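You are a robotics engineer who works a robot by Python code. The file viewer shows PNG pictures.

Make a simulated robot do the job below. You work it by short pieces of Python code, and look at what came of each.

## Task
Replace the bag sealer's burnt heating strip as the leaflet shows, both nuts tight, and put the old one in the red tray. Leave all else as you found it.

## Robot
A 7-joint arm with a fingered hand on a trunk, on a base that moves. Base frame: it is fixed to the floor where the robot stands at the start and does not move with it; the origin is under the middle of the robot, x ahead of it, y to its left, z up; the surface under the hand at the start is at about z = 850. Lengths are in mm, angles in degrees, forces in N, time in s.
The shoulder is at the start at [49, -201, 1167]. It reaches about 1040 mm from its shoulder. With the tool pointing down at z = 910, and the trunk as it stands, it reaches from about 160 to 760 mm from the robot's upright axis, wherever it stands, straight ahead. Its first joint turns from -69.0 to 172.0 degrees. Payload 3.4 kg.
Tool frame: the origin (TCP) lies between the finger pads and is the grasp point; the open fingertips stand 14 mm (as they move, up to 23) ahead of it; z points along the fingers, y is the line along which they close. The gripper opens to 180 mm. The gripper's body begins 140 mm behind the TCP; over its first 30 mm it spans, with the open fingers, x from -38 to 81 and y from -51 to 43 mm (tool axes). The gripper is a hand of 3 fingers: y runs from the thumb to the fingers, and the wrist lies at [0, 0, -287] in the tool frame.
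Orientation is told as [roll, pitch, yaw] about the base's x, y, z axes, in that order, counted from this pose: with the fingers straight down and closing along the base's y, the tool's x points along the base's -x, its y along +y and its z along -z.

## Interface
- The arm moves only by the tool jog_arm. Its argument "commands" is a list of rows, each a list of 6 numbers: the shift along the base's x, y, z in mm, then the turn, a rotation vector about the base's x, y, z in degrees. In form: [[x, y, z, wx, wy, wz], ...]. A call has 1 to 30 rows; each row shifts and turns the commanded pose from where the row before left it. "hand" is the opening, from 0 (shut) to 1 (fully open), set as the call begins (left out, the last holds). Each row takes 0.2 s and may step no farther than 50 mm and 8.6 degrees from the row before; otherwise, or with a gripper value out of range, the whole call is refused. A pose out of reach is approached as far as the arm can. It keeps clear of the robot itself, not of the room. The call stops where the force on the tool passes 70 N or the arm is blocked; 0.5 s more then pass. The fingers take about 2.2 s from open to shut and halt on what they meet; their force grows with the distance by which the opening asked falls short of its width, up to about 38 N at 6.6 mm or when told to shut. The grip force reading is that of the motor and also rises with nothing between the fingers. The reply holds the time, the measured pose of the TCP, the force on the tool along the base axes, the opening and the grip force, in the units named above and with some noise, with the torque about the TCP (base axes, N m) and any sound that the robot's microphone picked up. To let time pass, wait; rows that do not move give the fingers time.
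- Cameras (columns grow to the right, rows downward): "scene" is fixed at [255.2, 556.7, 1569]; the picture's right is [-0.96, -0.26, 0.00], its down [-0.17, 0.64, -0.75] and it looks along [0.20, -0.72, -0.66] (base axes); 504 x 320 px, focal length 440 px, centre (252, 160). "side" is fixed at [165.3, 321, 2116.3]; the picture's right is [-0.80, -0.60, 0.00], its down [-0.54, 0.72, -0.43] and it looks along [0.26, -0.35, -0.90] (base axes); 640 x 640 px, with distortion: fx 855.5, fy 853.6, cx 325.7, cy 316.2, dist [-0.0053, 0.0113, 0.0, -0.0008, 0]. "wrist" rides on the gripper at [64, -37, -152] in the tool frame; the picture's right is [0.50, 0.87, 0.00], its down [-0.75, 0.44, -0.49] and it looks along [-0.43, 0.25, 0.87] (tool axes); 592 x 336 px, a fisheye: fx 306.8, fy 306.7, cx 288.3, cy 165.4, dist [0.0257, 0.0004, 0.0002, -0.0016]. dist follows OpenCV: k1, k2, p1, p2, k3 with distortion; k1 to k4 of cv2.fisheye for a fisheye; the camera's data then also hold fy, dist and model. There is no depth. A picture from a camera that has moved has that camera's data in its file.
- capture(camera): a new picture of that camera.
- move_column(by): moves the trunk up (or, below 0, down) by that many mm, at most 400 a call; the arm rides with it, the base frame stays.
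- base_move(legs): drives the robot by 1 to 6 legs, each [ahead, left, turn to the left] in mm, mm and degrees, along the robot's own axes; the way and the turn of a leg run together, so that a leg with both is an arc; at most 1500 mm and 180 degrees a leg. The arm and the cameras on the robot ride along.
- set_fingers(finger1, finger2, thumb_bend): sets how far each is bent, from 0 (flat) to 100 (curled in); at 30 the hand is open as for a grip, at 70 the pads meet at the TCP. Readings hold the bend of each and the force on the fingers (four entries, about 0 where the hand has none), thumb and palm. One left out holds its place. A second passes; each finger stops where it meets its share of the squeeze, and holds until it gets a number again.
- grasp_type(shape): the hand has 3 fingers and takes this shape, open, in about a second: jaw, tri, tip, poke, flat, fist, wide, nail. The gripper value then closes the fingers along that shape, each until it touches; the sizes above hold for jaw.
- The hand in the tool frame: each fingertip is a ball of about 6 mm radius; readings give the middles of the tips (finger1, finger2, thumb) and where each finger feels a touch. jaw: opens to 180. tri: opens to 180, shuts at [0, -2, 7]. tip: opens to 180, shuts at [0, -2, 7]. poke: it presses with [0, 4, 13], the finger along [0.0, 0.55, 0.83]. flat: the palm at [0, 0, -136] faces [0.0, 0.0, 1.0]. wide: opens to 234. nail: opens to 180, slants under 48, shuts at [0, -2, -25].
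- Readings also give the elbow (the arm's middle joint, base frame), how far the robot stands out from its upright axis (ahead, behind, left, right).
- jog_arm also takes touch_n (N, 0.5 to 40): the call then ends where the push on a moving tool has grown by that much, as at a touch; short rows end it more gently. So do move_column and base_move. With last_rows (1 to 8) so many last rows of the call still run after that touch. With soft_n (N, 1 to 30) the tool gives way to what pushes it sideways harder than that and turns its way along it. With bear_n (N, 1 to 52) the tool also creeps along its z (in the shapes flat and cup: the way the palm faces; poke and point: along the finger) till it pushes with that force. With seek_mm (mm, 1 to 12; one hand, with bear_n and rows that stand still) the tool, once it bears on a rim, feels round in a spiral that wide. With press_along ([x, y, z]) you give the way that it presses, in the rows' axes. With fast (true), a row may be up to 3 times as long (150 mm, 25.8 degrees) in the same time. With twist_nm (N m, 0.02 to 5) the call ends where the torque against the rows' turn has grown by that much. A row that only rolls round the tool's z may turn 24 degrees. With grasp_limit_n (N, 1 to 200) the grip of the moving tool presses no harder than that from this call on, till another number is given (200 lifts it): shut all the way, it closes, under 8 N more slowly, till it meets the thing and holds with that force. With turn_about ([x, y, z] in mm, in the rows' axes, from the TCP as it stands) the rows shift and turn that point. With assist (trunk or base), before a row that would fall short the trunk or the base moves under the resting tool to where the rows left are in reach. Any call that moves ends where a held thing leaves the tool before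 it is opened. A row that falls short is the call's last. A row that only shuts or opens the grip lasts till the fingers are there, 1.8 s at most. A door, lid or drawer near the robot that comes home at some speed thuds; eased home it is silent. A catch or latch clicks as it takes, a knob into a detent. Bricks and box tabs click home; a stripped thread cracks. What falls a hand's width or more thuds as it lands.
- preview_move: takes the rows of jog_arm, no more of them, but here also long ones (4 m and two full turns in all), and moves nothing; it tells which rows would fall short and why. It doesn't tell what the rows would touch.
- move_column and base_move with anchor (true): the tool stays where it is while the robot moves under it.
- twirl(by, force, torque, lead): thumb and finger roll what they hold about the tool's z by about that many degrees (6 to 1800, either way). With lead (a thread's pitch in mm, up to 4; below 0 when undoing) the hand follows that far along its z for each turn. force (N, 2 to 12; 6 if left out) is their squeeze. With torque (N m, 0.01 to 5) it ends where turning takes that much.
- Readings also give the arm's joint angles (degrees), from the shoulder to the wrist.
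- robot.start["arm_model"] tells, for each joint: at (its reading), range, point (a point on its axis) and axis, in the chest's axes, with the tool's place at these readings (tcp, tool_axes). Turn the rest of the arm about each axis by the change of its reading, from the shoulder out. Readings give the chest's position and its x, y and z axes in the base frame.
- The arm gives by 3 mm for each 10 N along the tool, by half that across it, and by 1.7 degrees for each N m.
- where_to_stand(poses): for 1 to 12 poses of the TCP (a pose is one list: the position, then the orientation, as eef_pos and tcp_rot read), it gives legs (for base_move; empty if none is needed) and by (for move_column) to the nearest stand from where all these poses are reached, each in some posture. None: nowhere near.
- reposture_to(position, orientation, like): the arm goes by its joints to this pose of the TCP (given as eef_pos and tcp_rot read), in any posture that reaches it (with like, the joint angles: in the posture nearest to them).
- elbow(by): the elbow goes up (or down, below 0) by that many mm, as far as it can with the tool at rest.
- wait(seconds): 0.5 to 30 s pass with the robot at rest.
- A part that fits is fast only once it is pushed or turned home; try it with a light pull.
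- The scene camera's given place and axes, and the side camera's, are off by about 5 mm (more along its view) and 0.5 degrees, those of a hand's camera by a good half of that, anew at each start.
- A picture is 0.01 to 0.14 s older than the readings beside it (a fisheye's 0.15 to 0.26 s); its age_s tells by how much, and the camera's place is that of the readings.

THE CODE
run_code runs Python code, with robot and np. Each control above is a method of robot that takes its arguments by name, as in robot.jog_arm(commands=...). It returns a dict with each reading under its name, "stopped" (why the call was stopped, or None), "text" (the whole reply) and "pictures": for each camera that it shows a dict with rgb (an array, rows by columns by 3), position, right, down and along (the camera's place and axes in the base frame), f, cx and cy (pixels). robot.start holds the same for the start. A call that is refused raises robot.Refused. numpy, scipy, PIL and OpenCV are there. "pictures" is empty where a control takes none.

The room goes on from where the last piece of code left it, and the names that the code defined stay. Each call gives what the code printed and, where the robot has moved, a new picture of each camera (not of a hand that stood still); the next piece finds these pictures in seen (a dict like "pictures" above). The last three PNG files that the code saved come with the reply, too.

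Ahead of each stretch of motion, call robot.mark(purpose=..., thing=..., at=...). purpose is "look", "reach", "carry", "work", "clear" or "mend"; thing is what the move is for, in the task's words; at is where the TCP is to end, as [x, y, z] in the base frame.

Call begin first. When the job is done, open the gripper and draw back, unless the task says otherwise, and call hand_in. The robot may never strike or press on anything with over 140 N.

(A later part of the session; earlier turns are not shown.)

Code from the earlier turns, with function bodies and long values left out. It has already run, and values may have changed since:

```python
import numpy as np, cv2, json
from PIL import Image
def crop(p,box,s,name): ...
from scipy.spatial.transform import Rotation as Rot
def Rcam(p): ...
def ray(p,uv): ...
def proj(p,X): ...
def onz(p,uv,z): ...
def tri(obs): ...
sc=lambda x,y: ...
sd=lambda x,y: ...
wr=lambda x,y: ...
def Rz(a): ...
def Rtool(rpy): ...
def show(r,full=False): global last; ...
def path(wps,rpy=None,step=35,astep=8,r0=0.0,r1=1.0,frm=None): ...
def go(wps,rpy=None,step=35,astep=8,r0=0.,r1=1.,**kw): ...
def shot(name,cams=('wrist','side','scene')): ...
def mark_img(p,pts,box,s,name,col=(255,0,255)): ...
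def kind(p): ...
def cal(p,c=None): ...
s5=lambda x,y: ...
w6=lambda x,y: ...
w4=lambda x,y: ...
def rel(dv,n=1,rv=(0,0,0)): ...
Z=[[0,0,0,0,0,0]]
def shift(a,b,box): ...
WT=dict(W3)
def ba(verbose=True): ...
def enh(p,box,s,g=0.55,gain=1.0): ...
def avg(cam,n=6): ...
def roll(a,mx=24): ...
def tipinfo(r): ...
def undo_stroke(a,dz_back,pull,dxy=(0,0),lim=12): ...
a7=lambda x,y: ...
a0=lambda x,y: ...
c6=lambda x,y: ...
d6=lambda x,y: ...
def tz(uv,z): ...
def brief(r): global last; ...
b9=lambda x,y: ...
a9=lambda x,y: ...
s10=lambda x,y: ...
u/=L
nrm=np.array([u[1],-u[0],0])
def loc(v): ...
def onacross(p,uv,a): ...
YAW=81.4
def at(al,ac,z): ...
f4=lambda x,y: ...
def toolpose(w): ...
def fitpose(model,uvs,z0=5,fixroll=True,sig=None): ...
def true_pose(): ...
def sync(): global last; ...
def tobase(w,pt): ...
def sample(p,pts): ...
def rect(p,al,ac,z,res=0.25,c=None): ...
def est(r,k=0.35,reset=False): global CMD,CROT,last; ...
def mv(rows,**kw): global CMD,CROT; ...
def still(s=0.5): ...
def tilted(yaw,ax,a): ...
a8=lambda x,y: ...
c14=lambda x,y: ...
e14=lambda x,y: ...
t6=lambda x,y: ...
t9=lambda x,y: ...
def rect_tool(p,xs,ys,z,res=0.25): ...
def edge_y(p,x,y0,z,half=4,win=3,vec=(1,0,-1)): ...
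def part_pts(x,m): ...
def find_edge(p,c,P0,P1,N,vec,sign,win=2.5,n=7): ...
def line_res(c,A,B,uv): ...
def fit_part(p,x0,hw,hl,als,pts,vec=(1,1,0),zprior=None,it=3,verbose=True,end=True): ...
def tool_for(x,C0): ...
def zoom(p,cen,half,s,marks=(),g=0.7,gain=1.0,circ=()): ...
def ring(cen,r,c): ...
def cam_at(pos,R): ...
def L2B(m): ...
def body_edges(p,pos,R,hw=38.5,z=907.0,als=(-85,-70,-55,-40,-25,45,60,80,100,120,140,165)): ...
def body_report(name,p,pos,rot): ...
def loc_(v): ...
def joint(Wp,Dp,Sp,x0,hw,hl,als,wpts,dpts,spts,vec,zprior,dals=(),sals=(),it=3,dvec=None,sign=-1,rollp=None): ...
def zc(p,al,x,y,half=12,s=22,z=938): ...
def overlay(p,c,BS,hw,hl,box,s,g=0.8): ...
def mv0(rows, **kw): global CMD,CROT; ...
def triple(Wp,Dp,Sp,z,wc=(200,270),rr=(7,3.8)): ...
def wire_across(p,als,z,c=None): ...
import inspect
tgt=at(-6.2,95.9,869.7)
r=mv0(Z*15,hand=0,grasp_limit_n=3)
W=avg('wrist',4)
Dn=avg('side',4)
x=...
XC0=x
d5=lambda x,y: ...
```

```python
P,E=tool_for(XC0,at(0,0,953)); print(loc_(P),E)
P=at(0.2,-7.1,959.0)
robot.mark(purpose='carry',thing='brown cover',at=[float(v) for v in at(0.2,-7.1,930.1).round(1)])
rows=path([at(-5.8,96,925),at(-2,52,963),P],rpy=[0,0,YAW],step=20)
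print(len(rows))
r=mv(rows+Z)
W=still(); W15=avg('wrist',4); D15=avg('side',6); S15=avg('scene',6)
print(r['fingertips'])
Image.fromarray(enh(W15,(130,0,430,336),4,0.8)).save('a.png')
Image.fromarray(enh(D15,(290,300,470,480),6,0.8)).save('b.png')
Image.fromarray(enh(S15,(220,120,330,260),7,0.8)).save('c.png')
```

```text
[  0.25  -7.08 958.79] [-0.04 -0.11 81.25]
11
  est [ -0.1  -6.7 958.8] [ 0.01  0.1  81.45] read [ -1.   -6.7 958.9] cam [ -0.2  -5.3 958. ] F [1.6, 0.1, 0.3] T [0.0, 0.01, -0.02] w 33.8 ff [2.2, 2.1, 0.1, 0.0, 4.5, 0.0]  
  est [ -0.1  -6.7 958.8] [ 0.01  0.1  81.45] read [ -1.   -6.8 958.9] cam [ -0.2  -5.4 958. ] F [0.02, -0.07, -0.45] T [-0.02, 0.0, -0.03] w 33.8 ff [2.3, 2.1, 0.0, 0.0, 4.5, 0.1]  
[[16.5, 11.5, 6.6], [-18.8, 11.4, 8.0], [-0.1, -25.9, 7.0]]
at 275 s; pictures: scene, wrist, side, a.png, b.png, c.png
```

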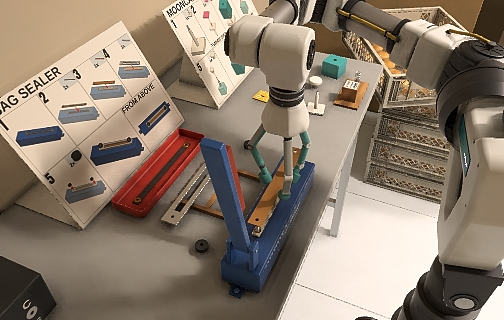

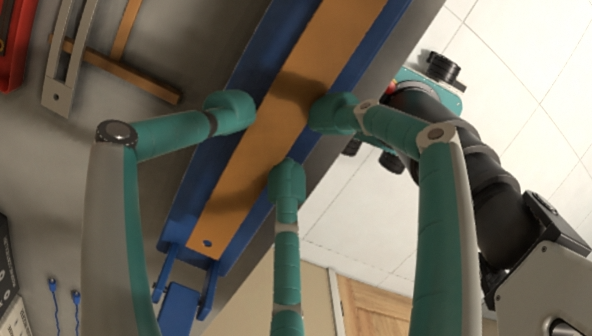

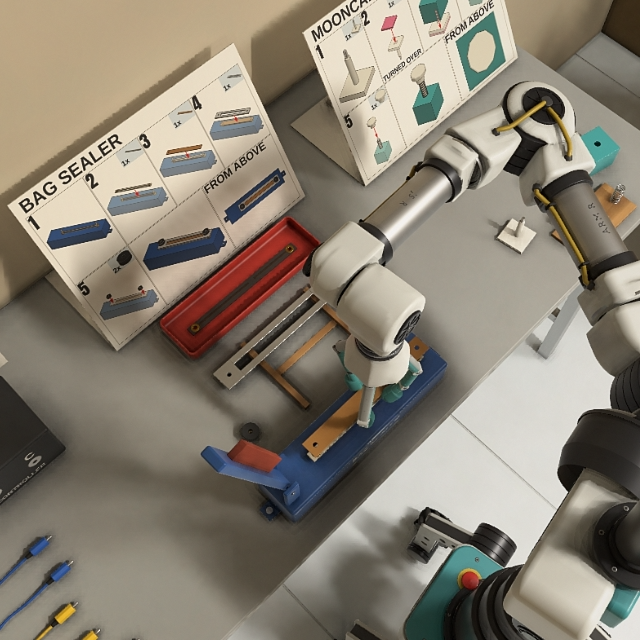

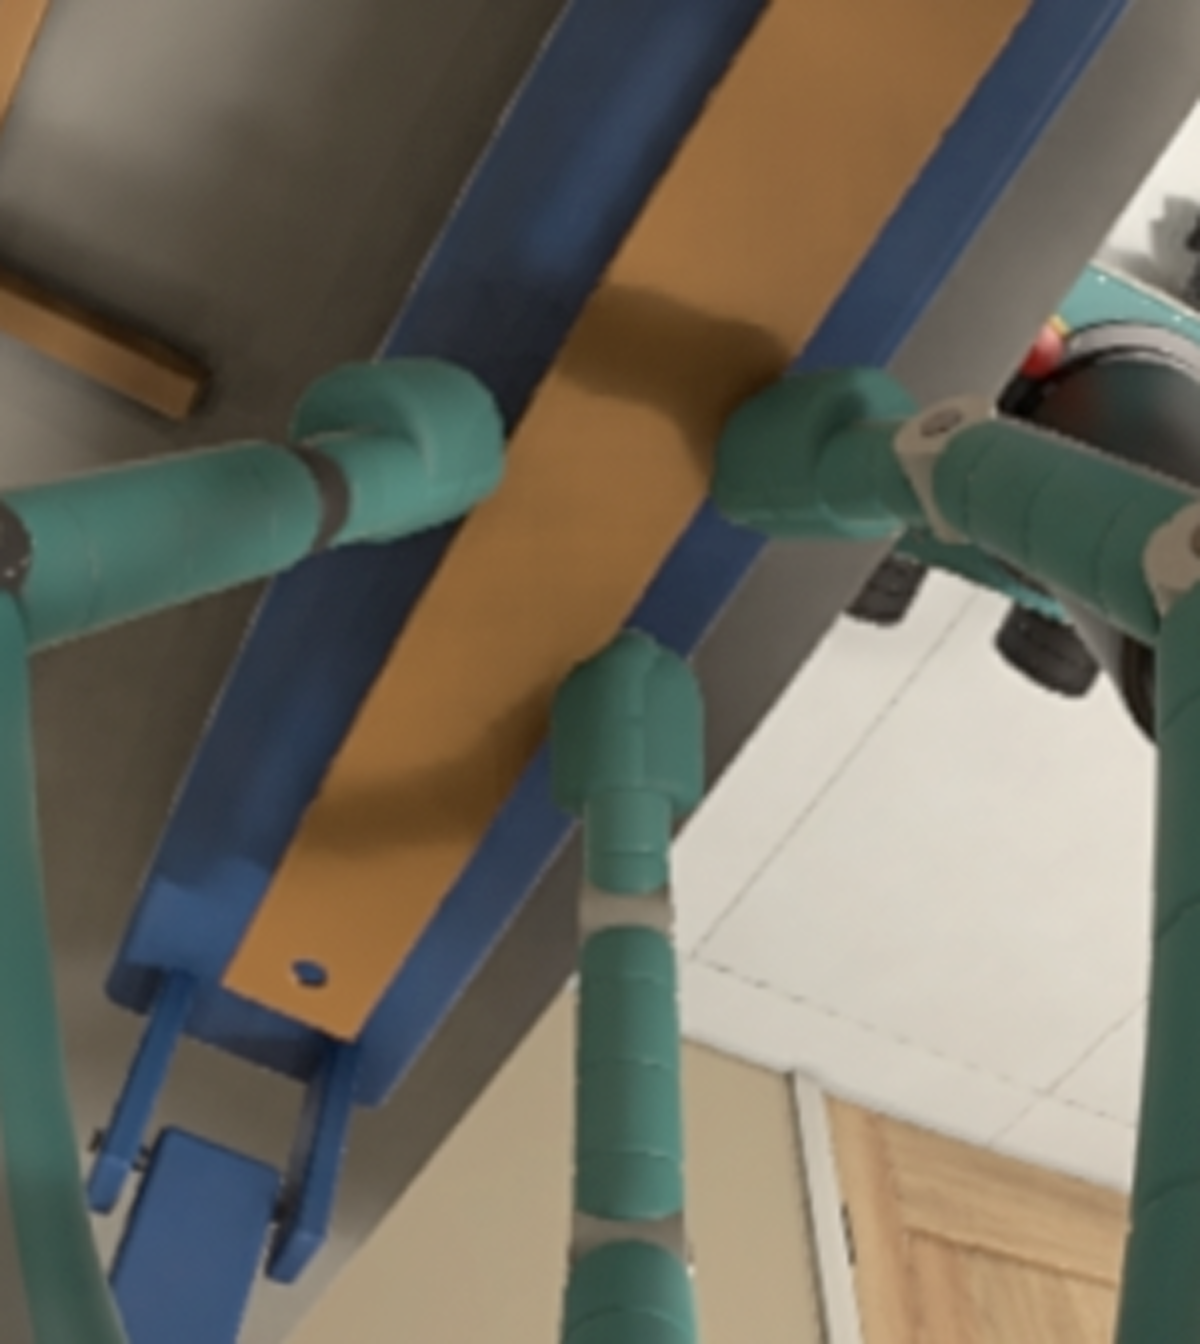

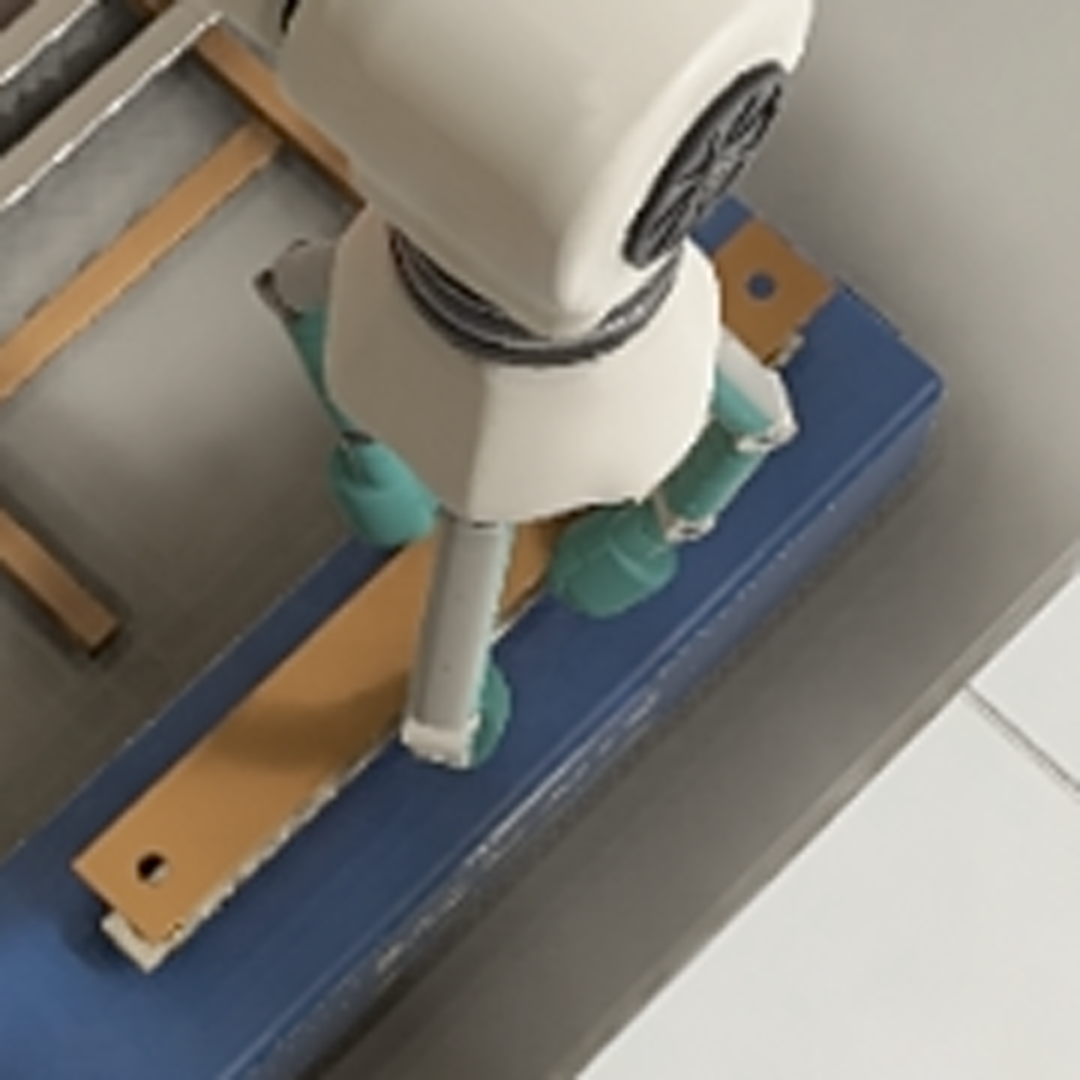

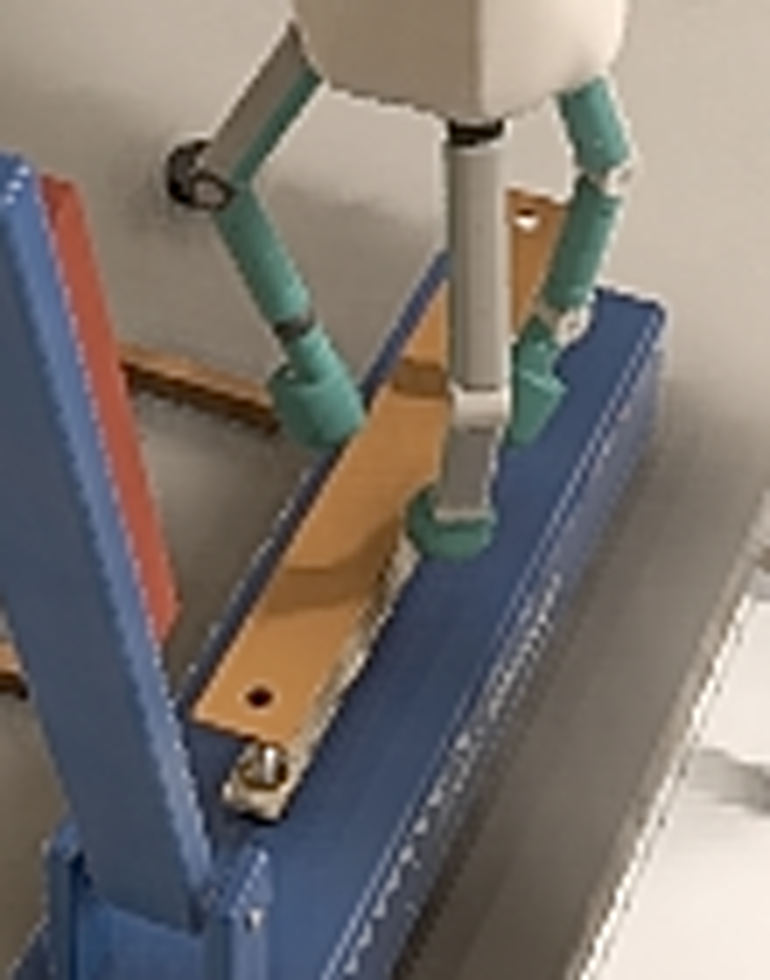

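```python
def holec(p,uv,R=4.0,vec=(1,0,-1),clip=None):
    im=p['rgb'].astype(float)@np.array(vec,float); uv=np.array(uv,float)
    for _ in range(4):
        yy,xx=np.mgrid[int(uv[1])-8:int(uv[1])+9,int(uv[0])-8:int(uv[0])+9]; d=np.hypot(xx+.5-uv[0],yy+.5-uv[1]); v=im[yy,xx]
        bg=np.median(v[(d>R)&(d<R+1.3)]); w=np.clip((bg-v)/bg,0,1 if clip is None else clip)*(d<=R); w[w<0.08]=0
        uv=np.array([(w*(xx+.5)).sum(),(w*(yy+.5)).sum()])/w.sum()
    return uv
s7=lambda x,y:(x/7+220,y/7+120)
dA=holec(D15,d6(152,868)); dB=holec(D15,d6(762,286)); sA=holec(S15,s7(261,696),3); sB=holec(S15,s7(526,217),2.4); wA=holec(W15,f4(310,972),5.5)
print(dA,d6(152,868),dB,d6(762,286),sA,s7(261,696),sB,s7(526,217),wA,f4(310,972))
y,H,rl,BS=joint(W15,D15,S15,XC0,14,117.5,[-55,-40,-25,45,70,90,105],
  [((105,0,0),wA,0.3),((117.5,14,0),f4(222,986),0.5),((117.5,-14,0),f4(356,1041),0.5)],
  [((105,0,0),dA,0.15),((-105,0,0),dB,0.15),((117.5,14,0),d6(72,865),0.4),((-117.5,14,0),d6(757,218),0.4),((-117.5,-14,0),d6(838,289),0.4)],
  [((105,0,0),sA,0.15),((-105,0,0),sB,0.25)],(1,0,-1),(6.0,0.7))
print('tri A',loc_(tri([(cal(D15),dA),(cal(S15),sA)])[0]) if False else '')
Image.fromarray(overlay(D15,cal(D15),BS,14,117.5,(295,330,440,470),7)).save('a.png')
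Image.fromarray(overlay(S15,cal(S15),BS,14,117.5,(235,135,320,245),9)).save('b.png')
```

```text
[315.31 444.65] (315.3333333333333, 444.66666666666663) [416.88 347.68] (417.0, 347.6666666666667) [257.09 219.71] (257.2857142857143, 219.42857142857144) [295.09 151.45] (295.1428571428571, 151.0) [207.55 243.29] (207.5, 243.0)
part [ 0.55 -7.75  5.16 -0.61  0.54  0.24] tool err [-0.09  0.97 -0.06 -0.01  0.01  0.01] cost 22.7
hole A [104.27   2.31 952.39] +- [0.21 0.15 0.51]  hole B [-105.71    1.67  954.76] +- [0.21 0.15 0.5 ] roll(+across side up) -0.6
res side [[0.05, 0.28], [0.05, 0.02], [0.01, 0.05], [-0.48, -0.19], [0.03, 0.16]] scene [[-0.1, -0.2], [0.43, 0.0]] wrist [[-0.53, 0.41], [-0.46, -0.47], [-1.04, -0.03]]
tri A
at 275 s; pictures: a.png, b.png
```

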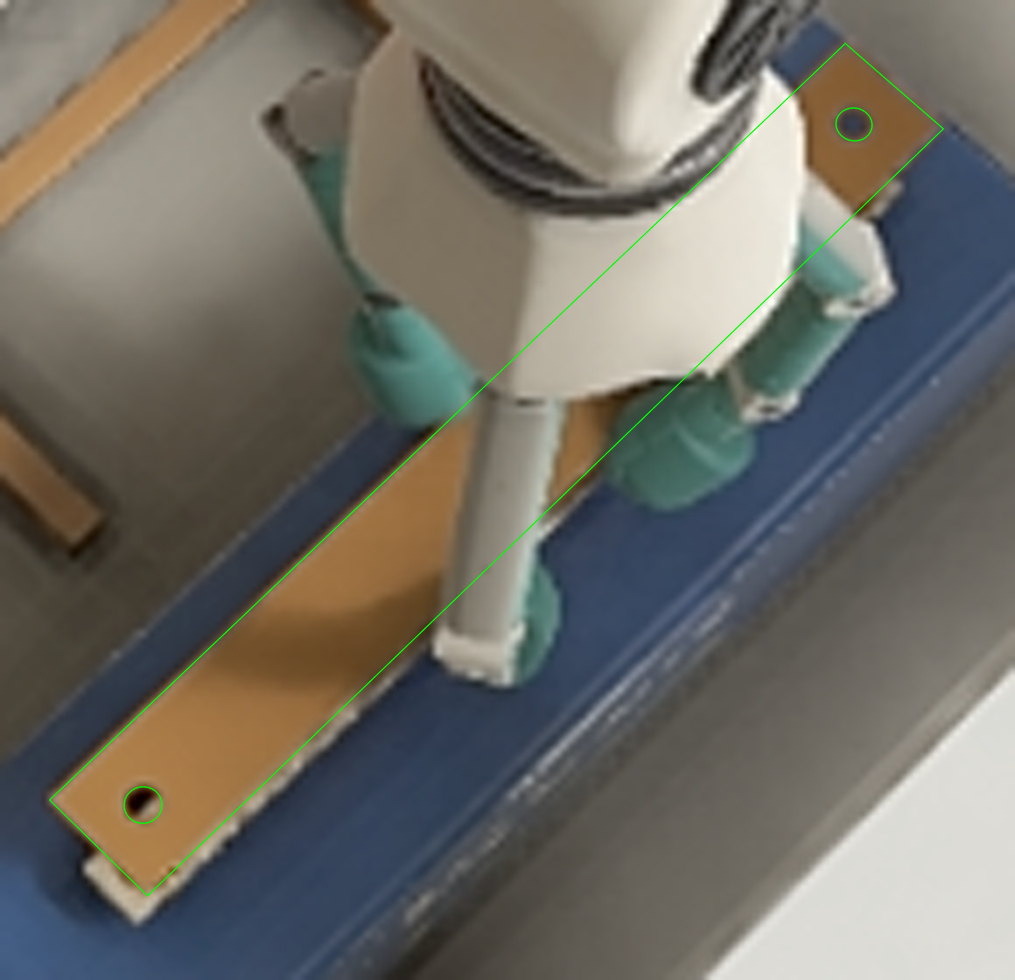

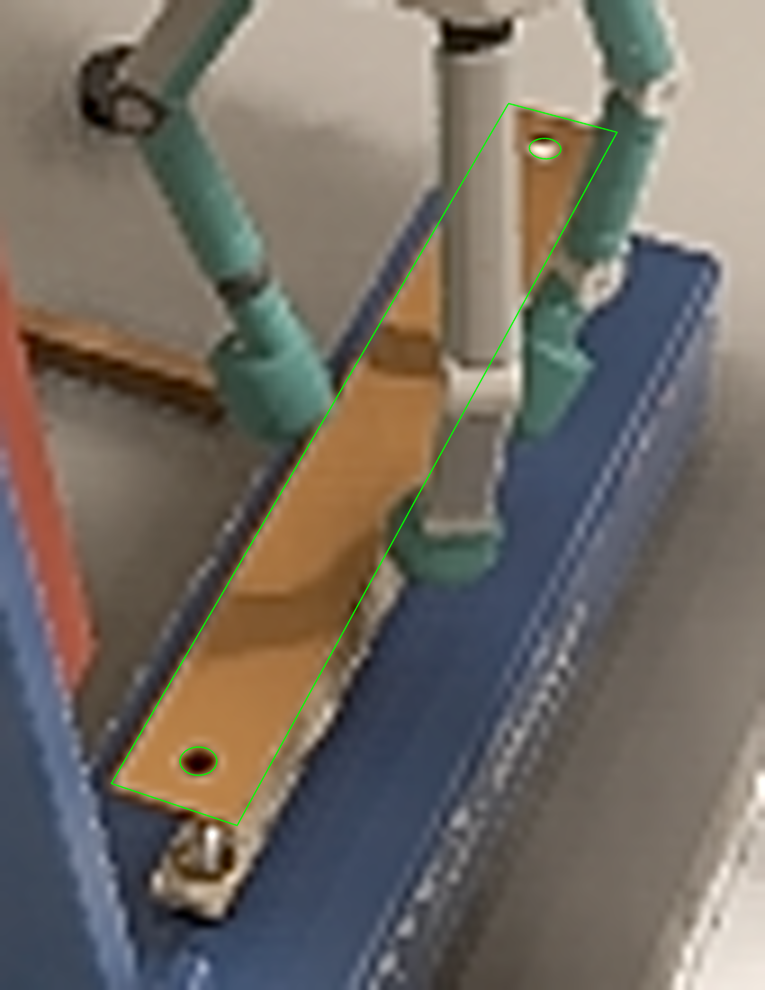

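```python
u3=np.r_[u[:2],0]; n3=np.r_[nrm[:2],0]
dv=0.65*u3-1.95*n3+np.array([0,0,-7.3]); rv=0.6*n3+np.array([0,0,0.17])
r=mv0(rel(dv,2,rv)+Z*2)
still(); W16=avg('wrist',4); D16=avg('side',8); S16=avg('scene',8)
def meas(Wp,Dp,Sp,BS,dvm,x0,zp):
    gA,gB=BS([(105,0,0),(-105,0,0)])+dvm
    dA=holec(Dp,proj(cal(Dp),gA)); dB=holec(Dp,proj(cal(Dp),gB)); sA=holec(Sp,proj(cal(Sp),gA),3); sB=holec(Sp,proj(cal(Sp),gB),2.4); wA=holec(Wp,proj(cal(WT),part_pts(x0,[(105,0,0)])),5.5)
    print(dA,dB,sA,sB,wA)
    return joint(Wp,Dp,Sp,x0,14,117.5,[-55,-40,-25,45,70,90,105],[((105,0,0),wA,0.3)],[((105,0,0),dA,0.15),((-105,0,0),dB,0.15)],[((105,0,0),sA,0.15),((-105,0,0),sB,0.3)],(1,0,-1),zp)
y,H,rl,BS2=meas(W16,D16,S16,BS,dv,y[:6],(5.5,0.7))
row=[zoom(p,proj(cal(p),at(a,0,944)),14,14,circ=[ring(at(a,0,941),3,cal(p))]) for p in (D16,S16) for a in (105,-105)]
Image.fromarray(np.vstack([np.hstack(row[:2]),np.hstack(row[2:])])).save('a.png')
Image.fromarray(enh(W16,(130,0,430,336),4,0.8)).save('b.png')
```

```text
est [  0.6  -8.7 951.5] [ 0.01 -0.5  81.62] read [ -0.7  -7.5 951.9] cam [  0.4  -7.6 951.2] F [0.22, 0.26, -0.23] T [0.01, 0.02, -0.03] w 33.8 ff [2.3, 2.2, 0.1, 0.0, 4.5, 0.1]  
  est [  0.6  -8.7 951.5] [ 0.01 -0.5  81.62] read [ -0.7  -7.4 951.7] cam [  0.4  -7.5 951. ] F [-0.1, -0.03, -0.36] T [-0.02, 0.02, 0.01] w 33.8 ff [2.4, 2.0, 0.0, 0.0, 4.5, 0.0]  
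[316.04 447.24] [416.88 350.94] [257.66 222.19] [292.66 154.96] [207.42 243.33]
part [ 0.85 -7.77  5.17 -0.95  0.38  0.29] tool err [ 0.08  1.16  0.03  0.    0.02 -0.04] cost 26.4
hole A [104.88   0.45 946.56] +- [0.2  0.14 0.4 ]  hole B [-105.12    0.06  946.15] +- [0.2  0.16 0.55] roll(+across side up) -1.0
res side [[-0.01, 0.12], [0.02, 0.03]] scene [[0.1, -0.07], [3.2, -0.15]] wrist [[-0.47, 0.33]]
at 276 s; pictures: scene, wrist, side, a.png, b.png
```

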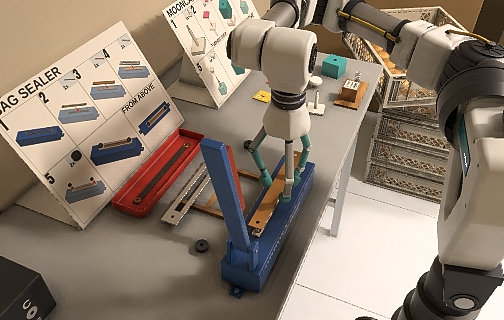

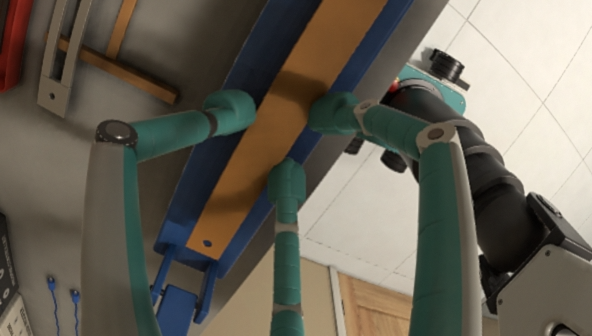

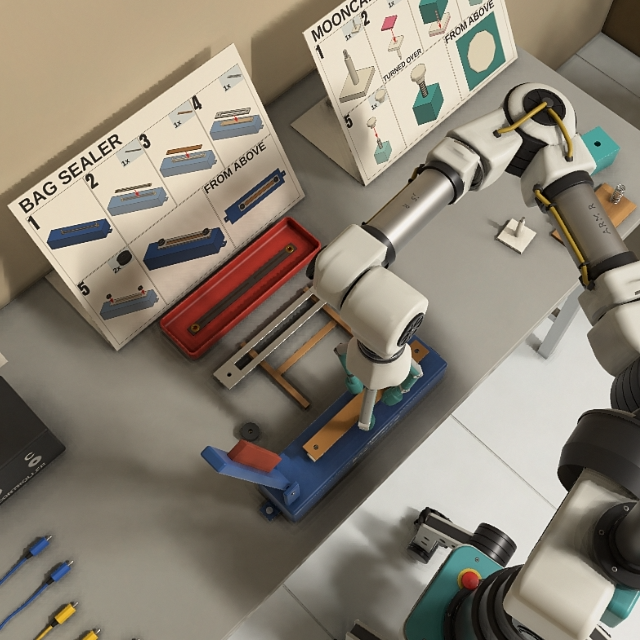

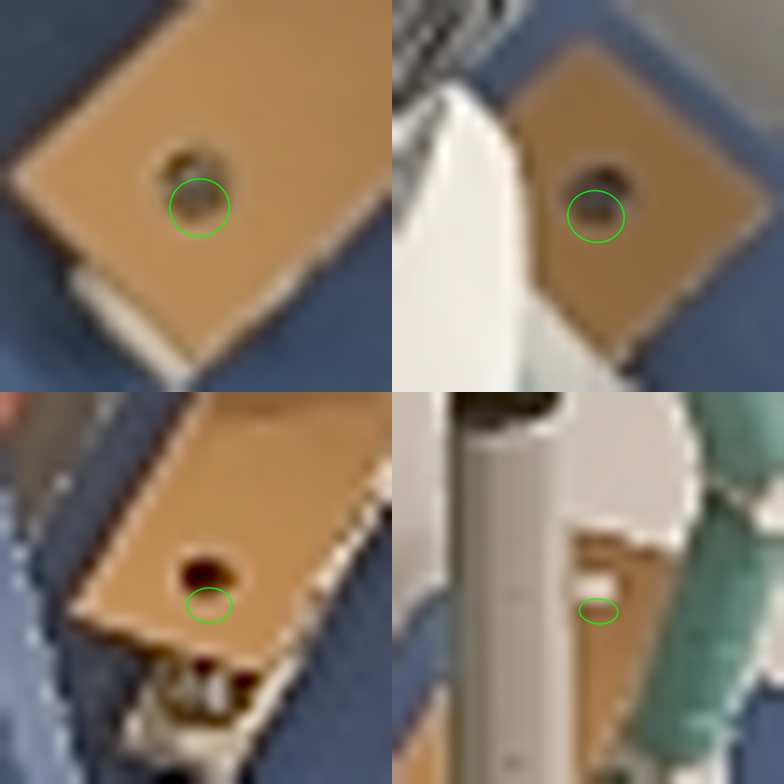

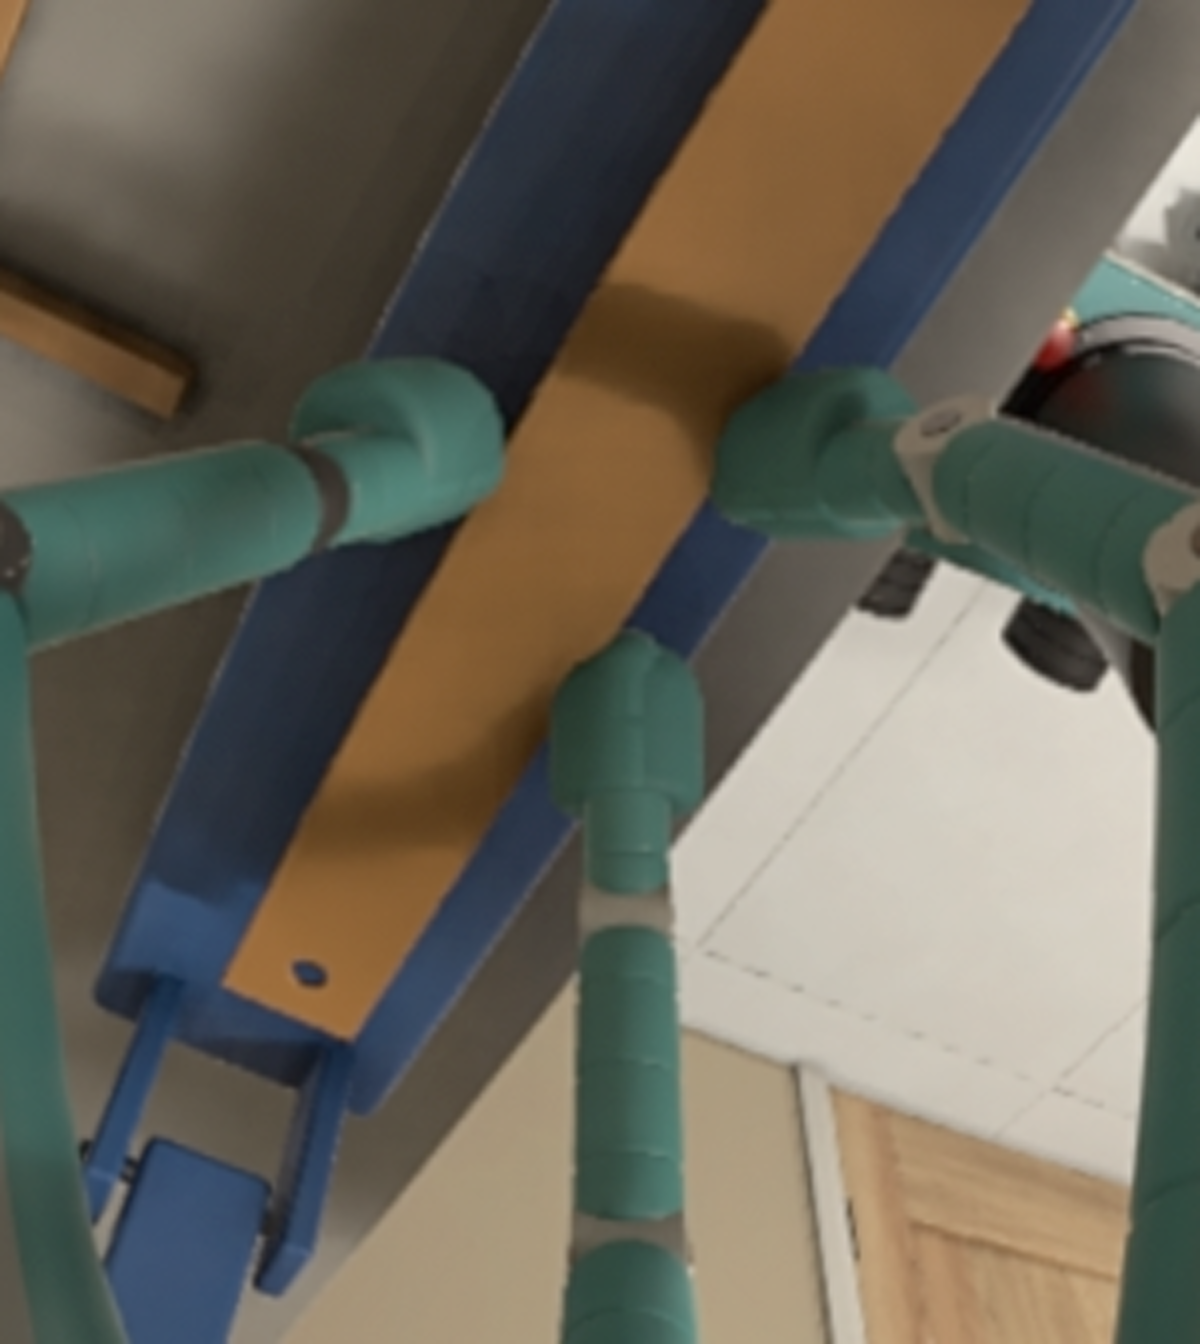

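```python
rows=[list(np.r_[0.1*u3-0.25*n3+[0,0,-2],0,0,0.08])]+rel([0,0,-8],4)
r=mv0(rows+Z,touch_n=2)
still(); W17=avg('wrist',4); D17=avg('side',8); S17=avg('scene',8)
row=[zoom(p,proj(cal(p),at(a,0,938)),14,14,circ=[ring(at(a,0,941),3,cal(p))]) for p in (D17,S17) for a in (105,-105)]
Image.fromarray(np.vstack([np.hstack(row[:2]),np.hstack(row[2:])])).save('a.png')
Image.fromarray(enh(W17,(130,0,430,336),4,0.8)).save('b.png')
print(r['fingertips'])
```

```text
est [  0.7  -8.9 941.5] [ 0.01 -0.5  81.7 ] read [ -0.2  -8.  942. ] cam [  0.2  -8.2 941.8] F [0.3, 0.2, -0.4] T [0.01, 0.0, -0.02] w 33.8 ff [2.2, 2.1, 0.0, 0.1, 4.4, 0.0]  
  est [  0.7  -8.9 941.5] [ 0.01 -0.5  81.7 ] read [  0.1  -8.4 942.2] cam [  0.4  -8.5 942. ] F [-0.15, -0.12, -0.12] T [0.0, -0.03, 0.0] w 33.8 ff [2.3, 2.2, 0.0, 0.1, 4.5, 0.0]  
[[16.5, 11.5, 6.6], [-18.8, 11.4, 8.0], [-0.1, -25.9, 7.0]]
at 278 s; pictures: scene, wrist, side, a.png, b.png
```

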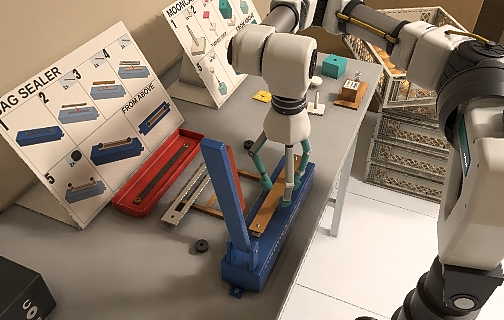

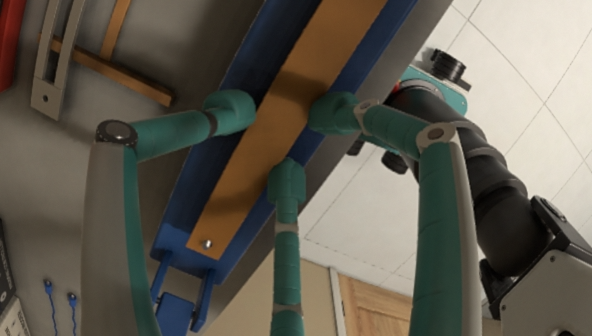

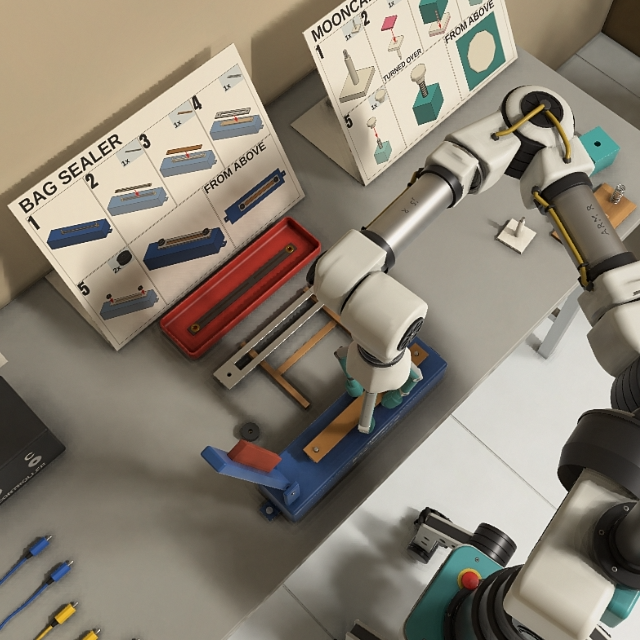

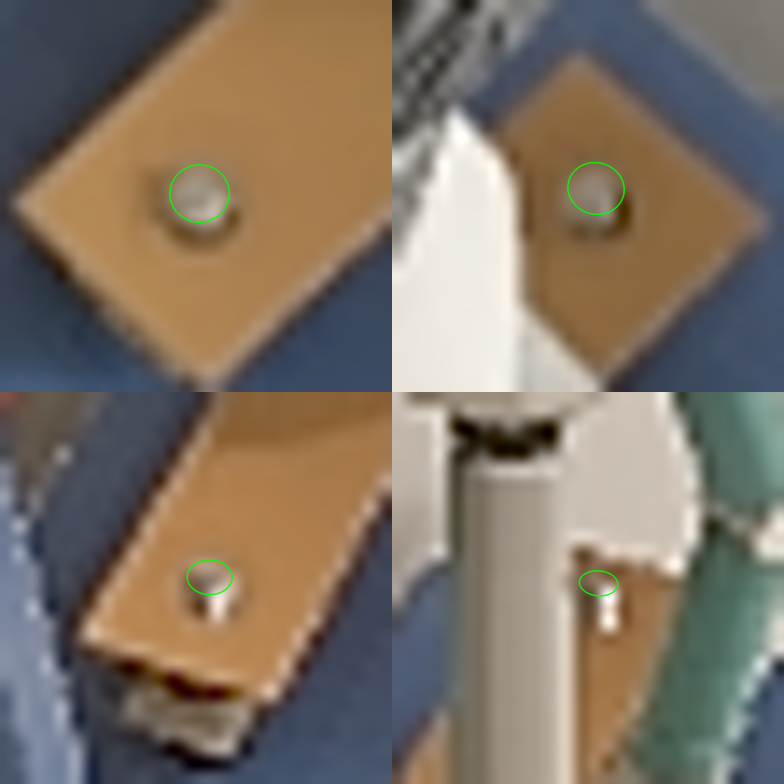

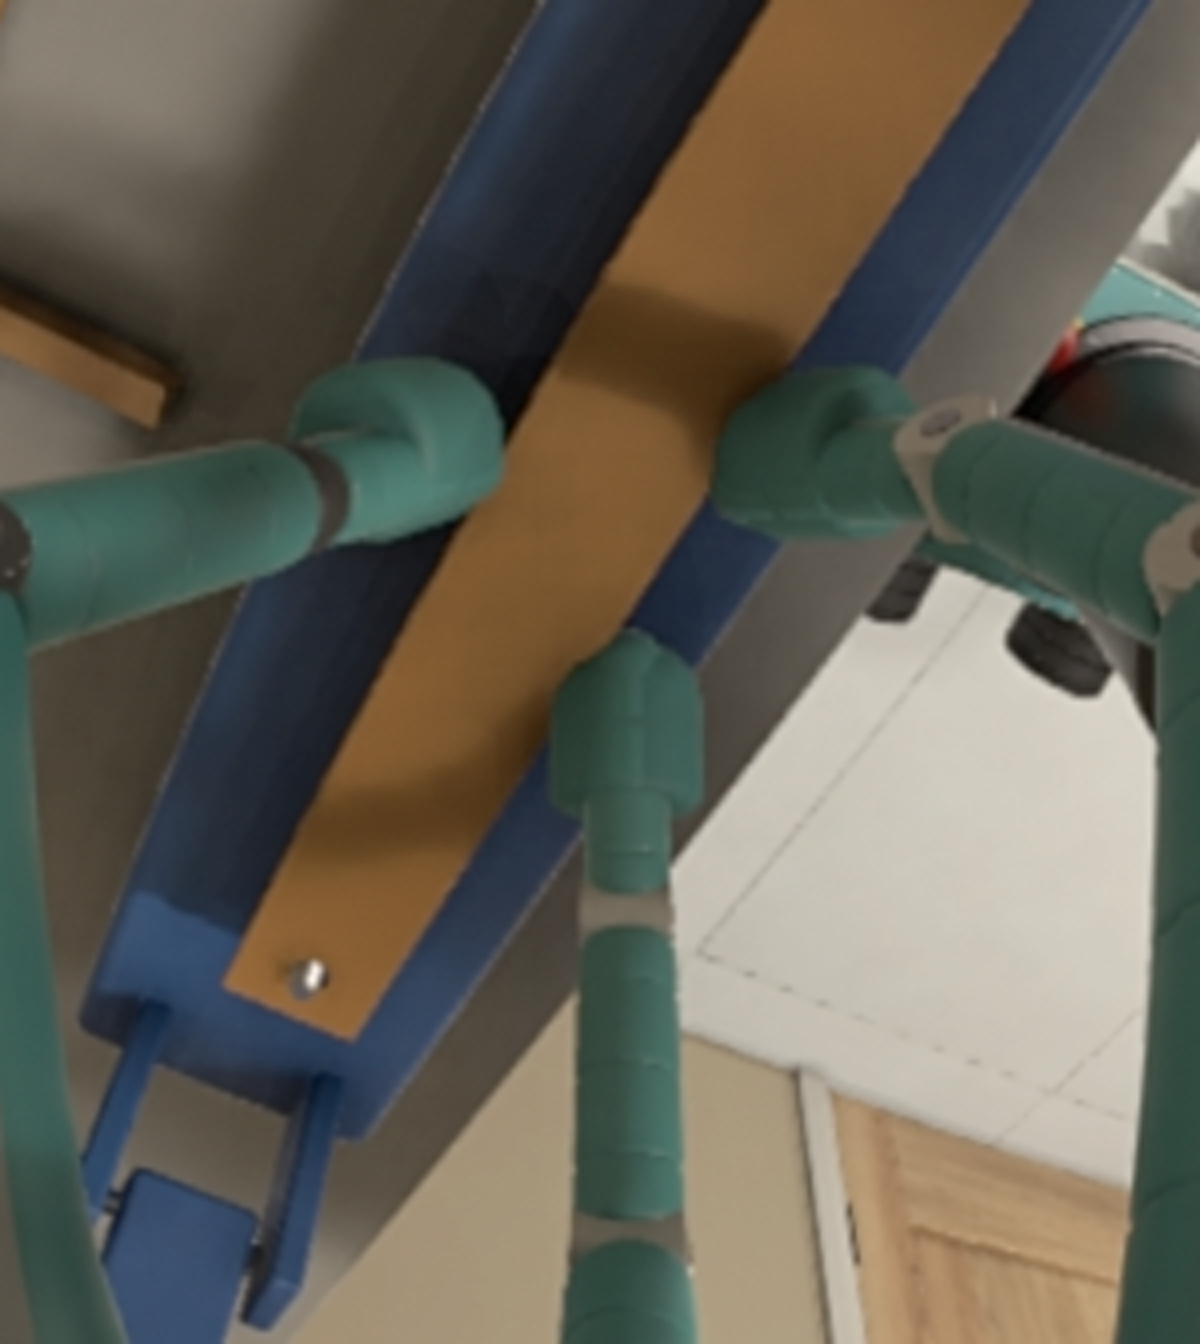

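```python
r=mv0(rel([0,0,-12.2],6)+Z,touch_n=1.5)
still(); W18=avg('wrist',4); D18=avg('side',8); S18=avg('scene',8)
row=[zoom(p,proj(cal(p),at(a,0,932)),16,13,circ=[ring(at(a,0,924.3),3.8,cal(p))]) for p in (D18,S18) for a in (105,-105)]
Image.fromarray(np.vstack([np.hstack(row[:2]),np.hstack(row[2:])])).save('a.png')
Image.fromarray(enh(W18,(130,0,430,336),4,0.8)).save('b.png')
print(r['fingertips'])
```

```text
est [  0.7  -8.9 929.3] [ 0.01 -0.5  81.7 ] read [  0.4  -8.5 930.9] cam [  1.3  -9.5 929.4] F [0.5, 0.0, 0.0] T [-0.01, -0.02, -0.01] w 33.8 ff [2.2, 2.0, 0.0, 0.0, 4.7, 0.1]  
  est [  0.7  -8.9 929.3] [ 0.01 -0.5  81.7 ] read [  0.4  -8.6 930.8] cam [  1.4  -9.6 929.3] F [0.89, -0.79, 0.1] T [-0.01, -0.01, 0.03] w 33.8 ff [2.1, 2.0, 0.1, 0.1, 4.8, 0.0]  
[[16.5, 11.5, 6.6], [-17.9, 11.5, 7.8], [-0.1, -25.9, 7.0]]
at 280 s; pictures: scene, wrist, side, a.png, b.png
```

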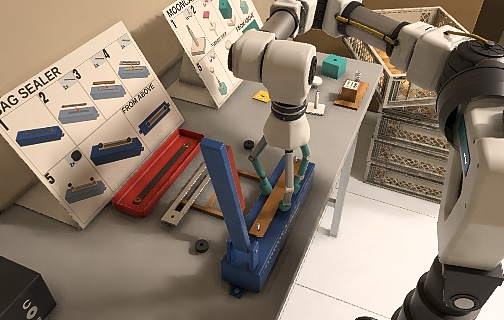

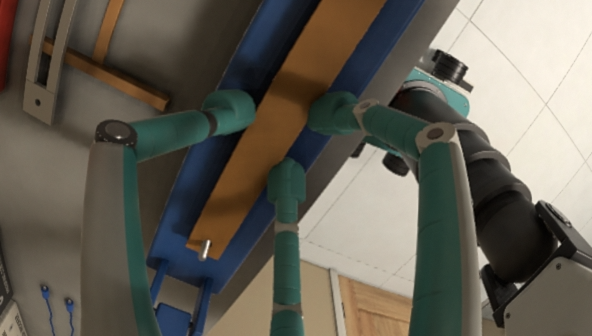

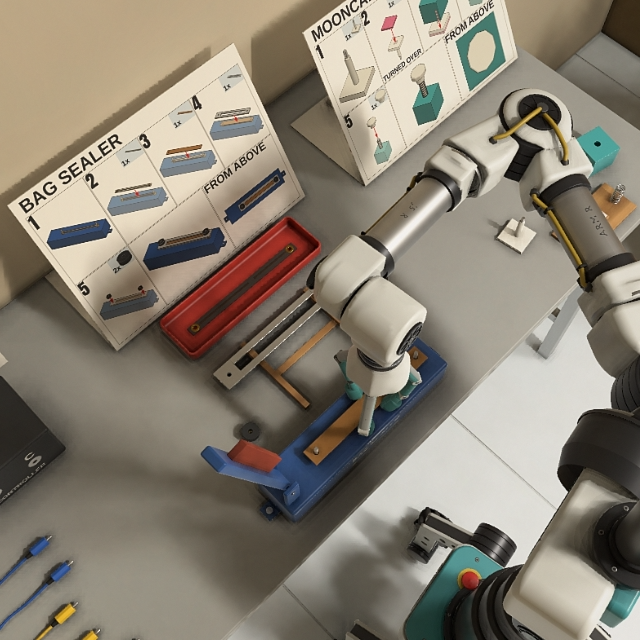

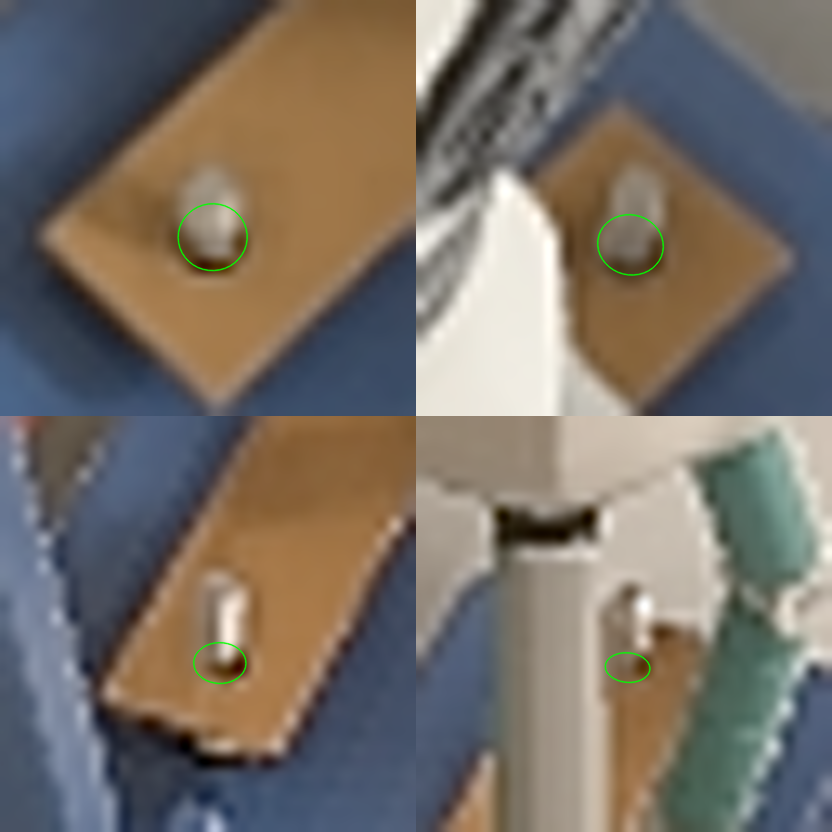

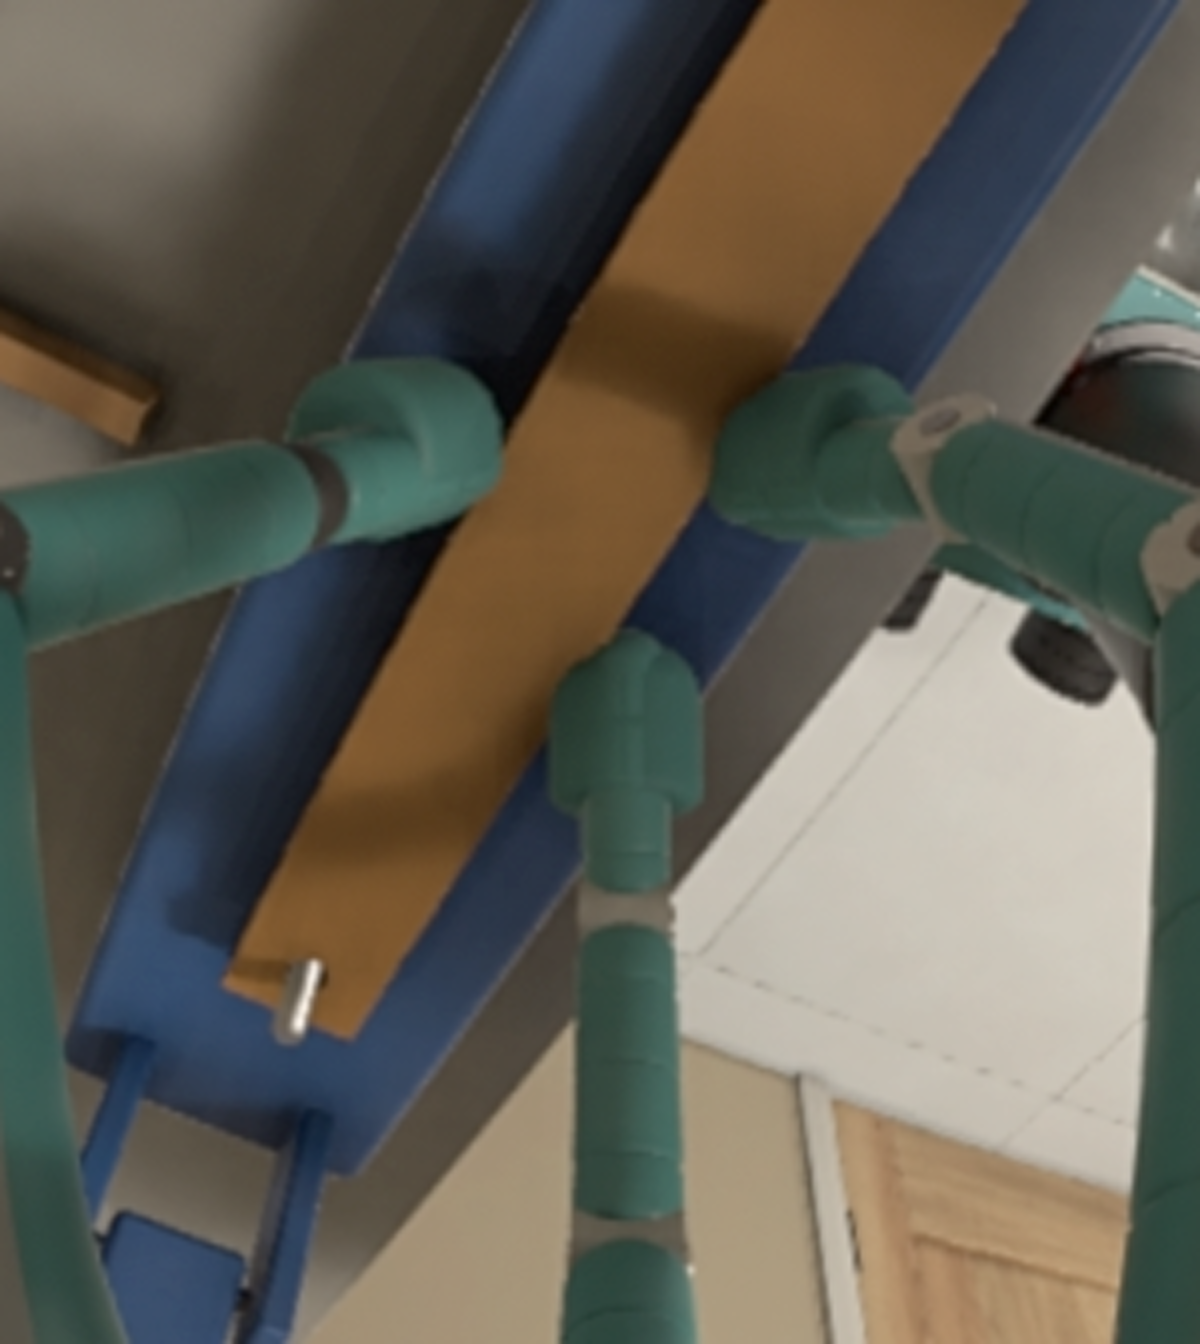

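```python
def frame_ov(p,c,al,ac,dy,box,s,z=866.6):
    Rr=Rot.from_euler('z',-dy,degrees=True)
    B=lambda m:np.array([at(al+q[0]*np.cos(np.radians(dy))+q[1]*np.sin(np.radians(dy)),ac-q[0]*np.sin(np.radians(dy))+q[1]*np.cos(np.radians(dy)),z) for q in np.atleast_2d(m)])
    return overlay(p,c,B,18.75,122,box,s)
Image.fromarray(frame_ov(D18,cal(D18),-3.6,198,0,(205,275,335,400),9)).save('a.png')
Image.fromarray(enh(D18,(205,275,335,400),9,0.8)).save('b.png')
Image.fromarray(frame_ov(S18,cal(S18),-3.6,198,0,(150,140,260,235),9)).save('c.png')
```

```text
at 280 s; pictures: a.png, b.png, c.png
```

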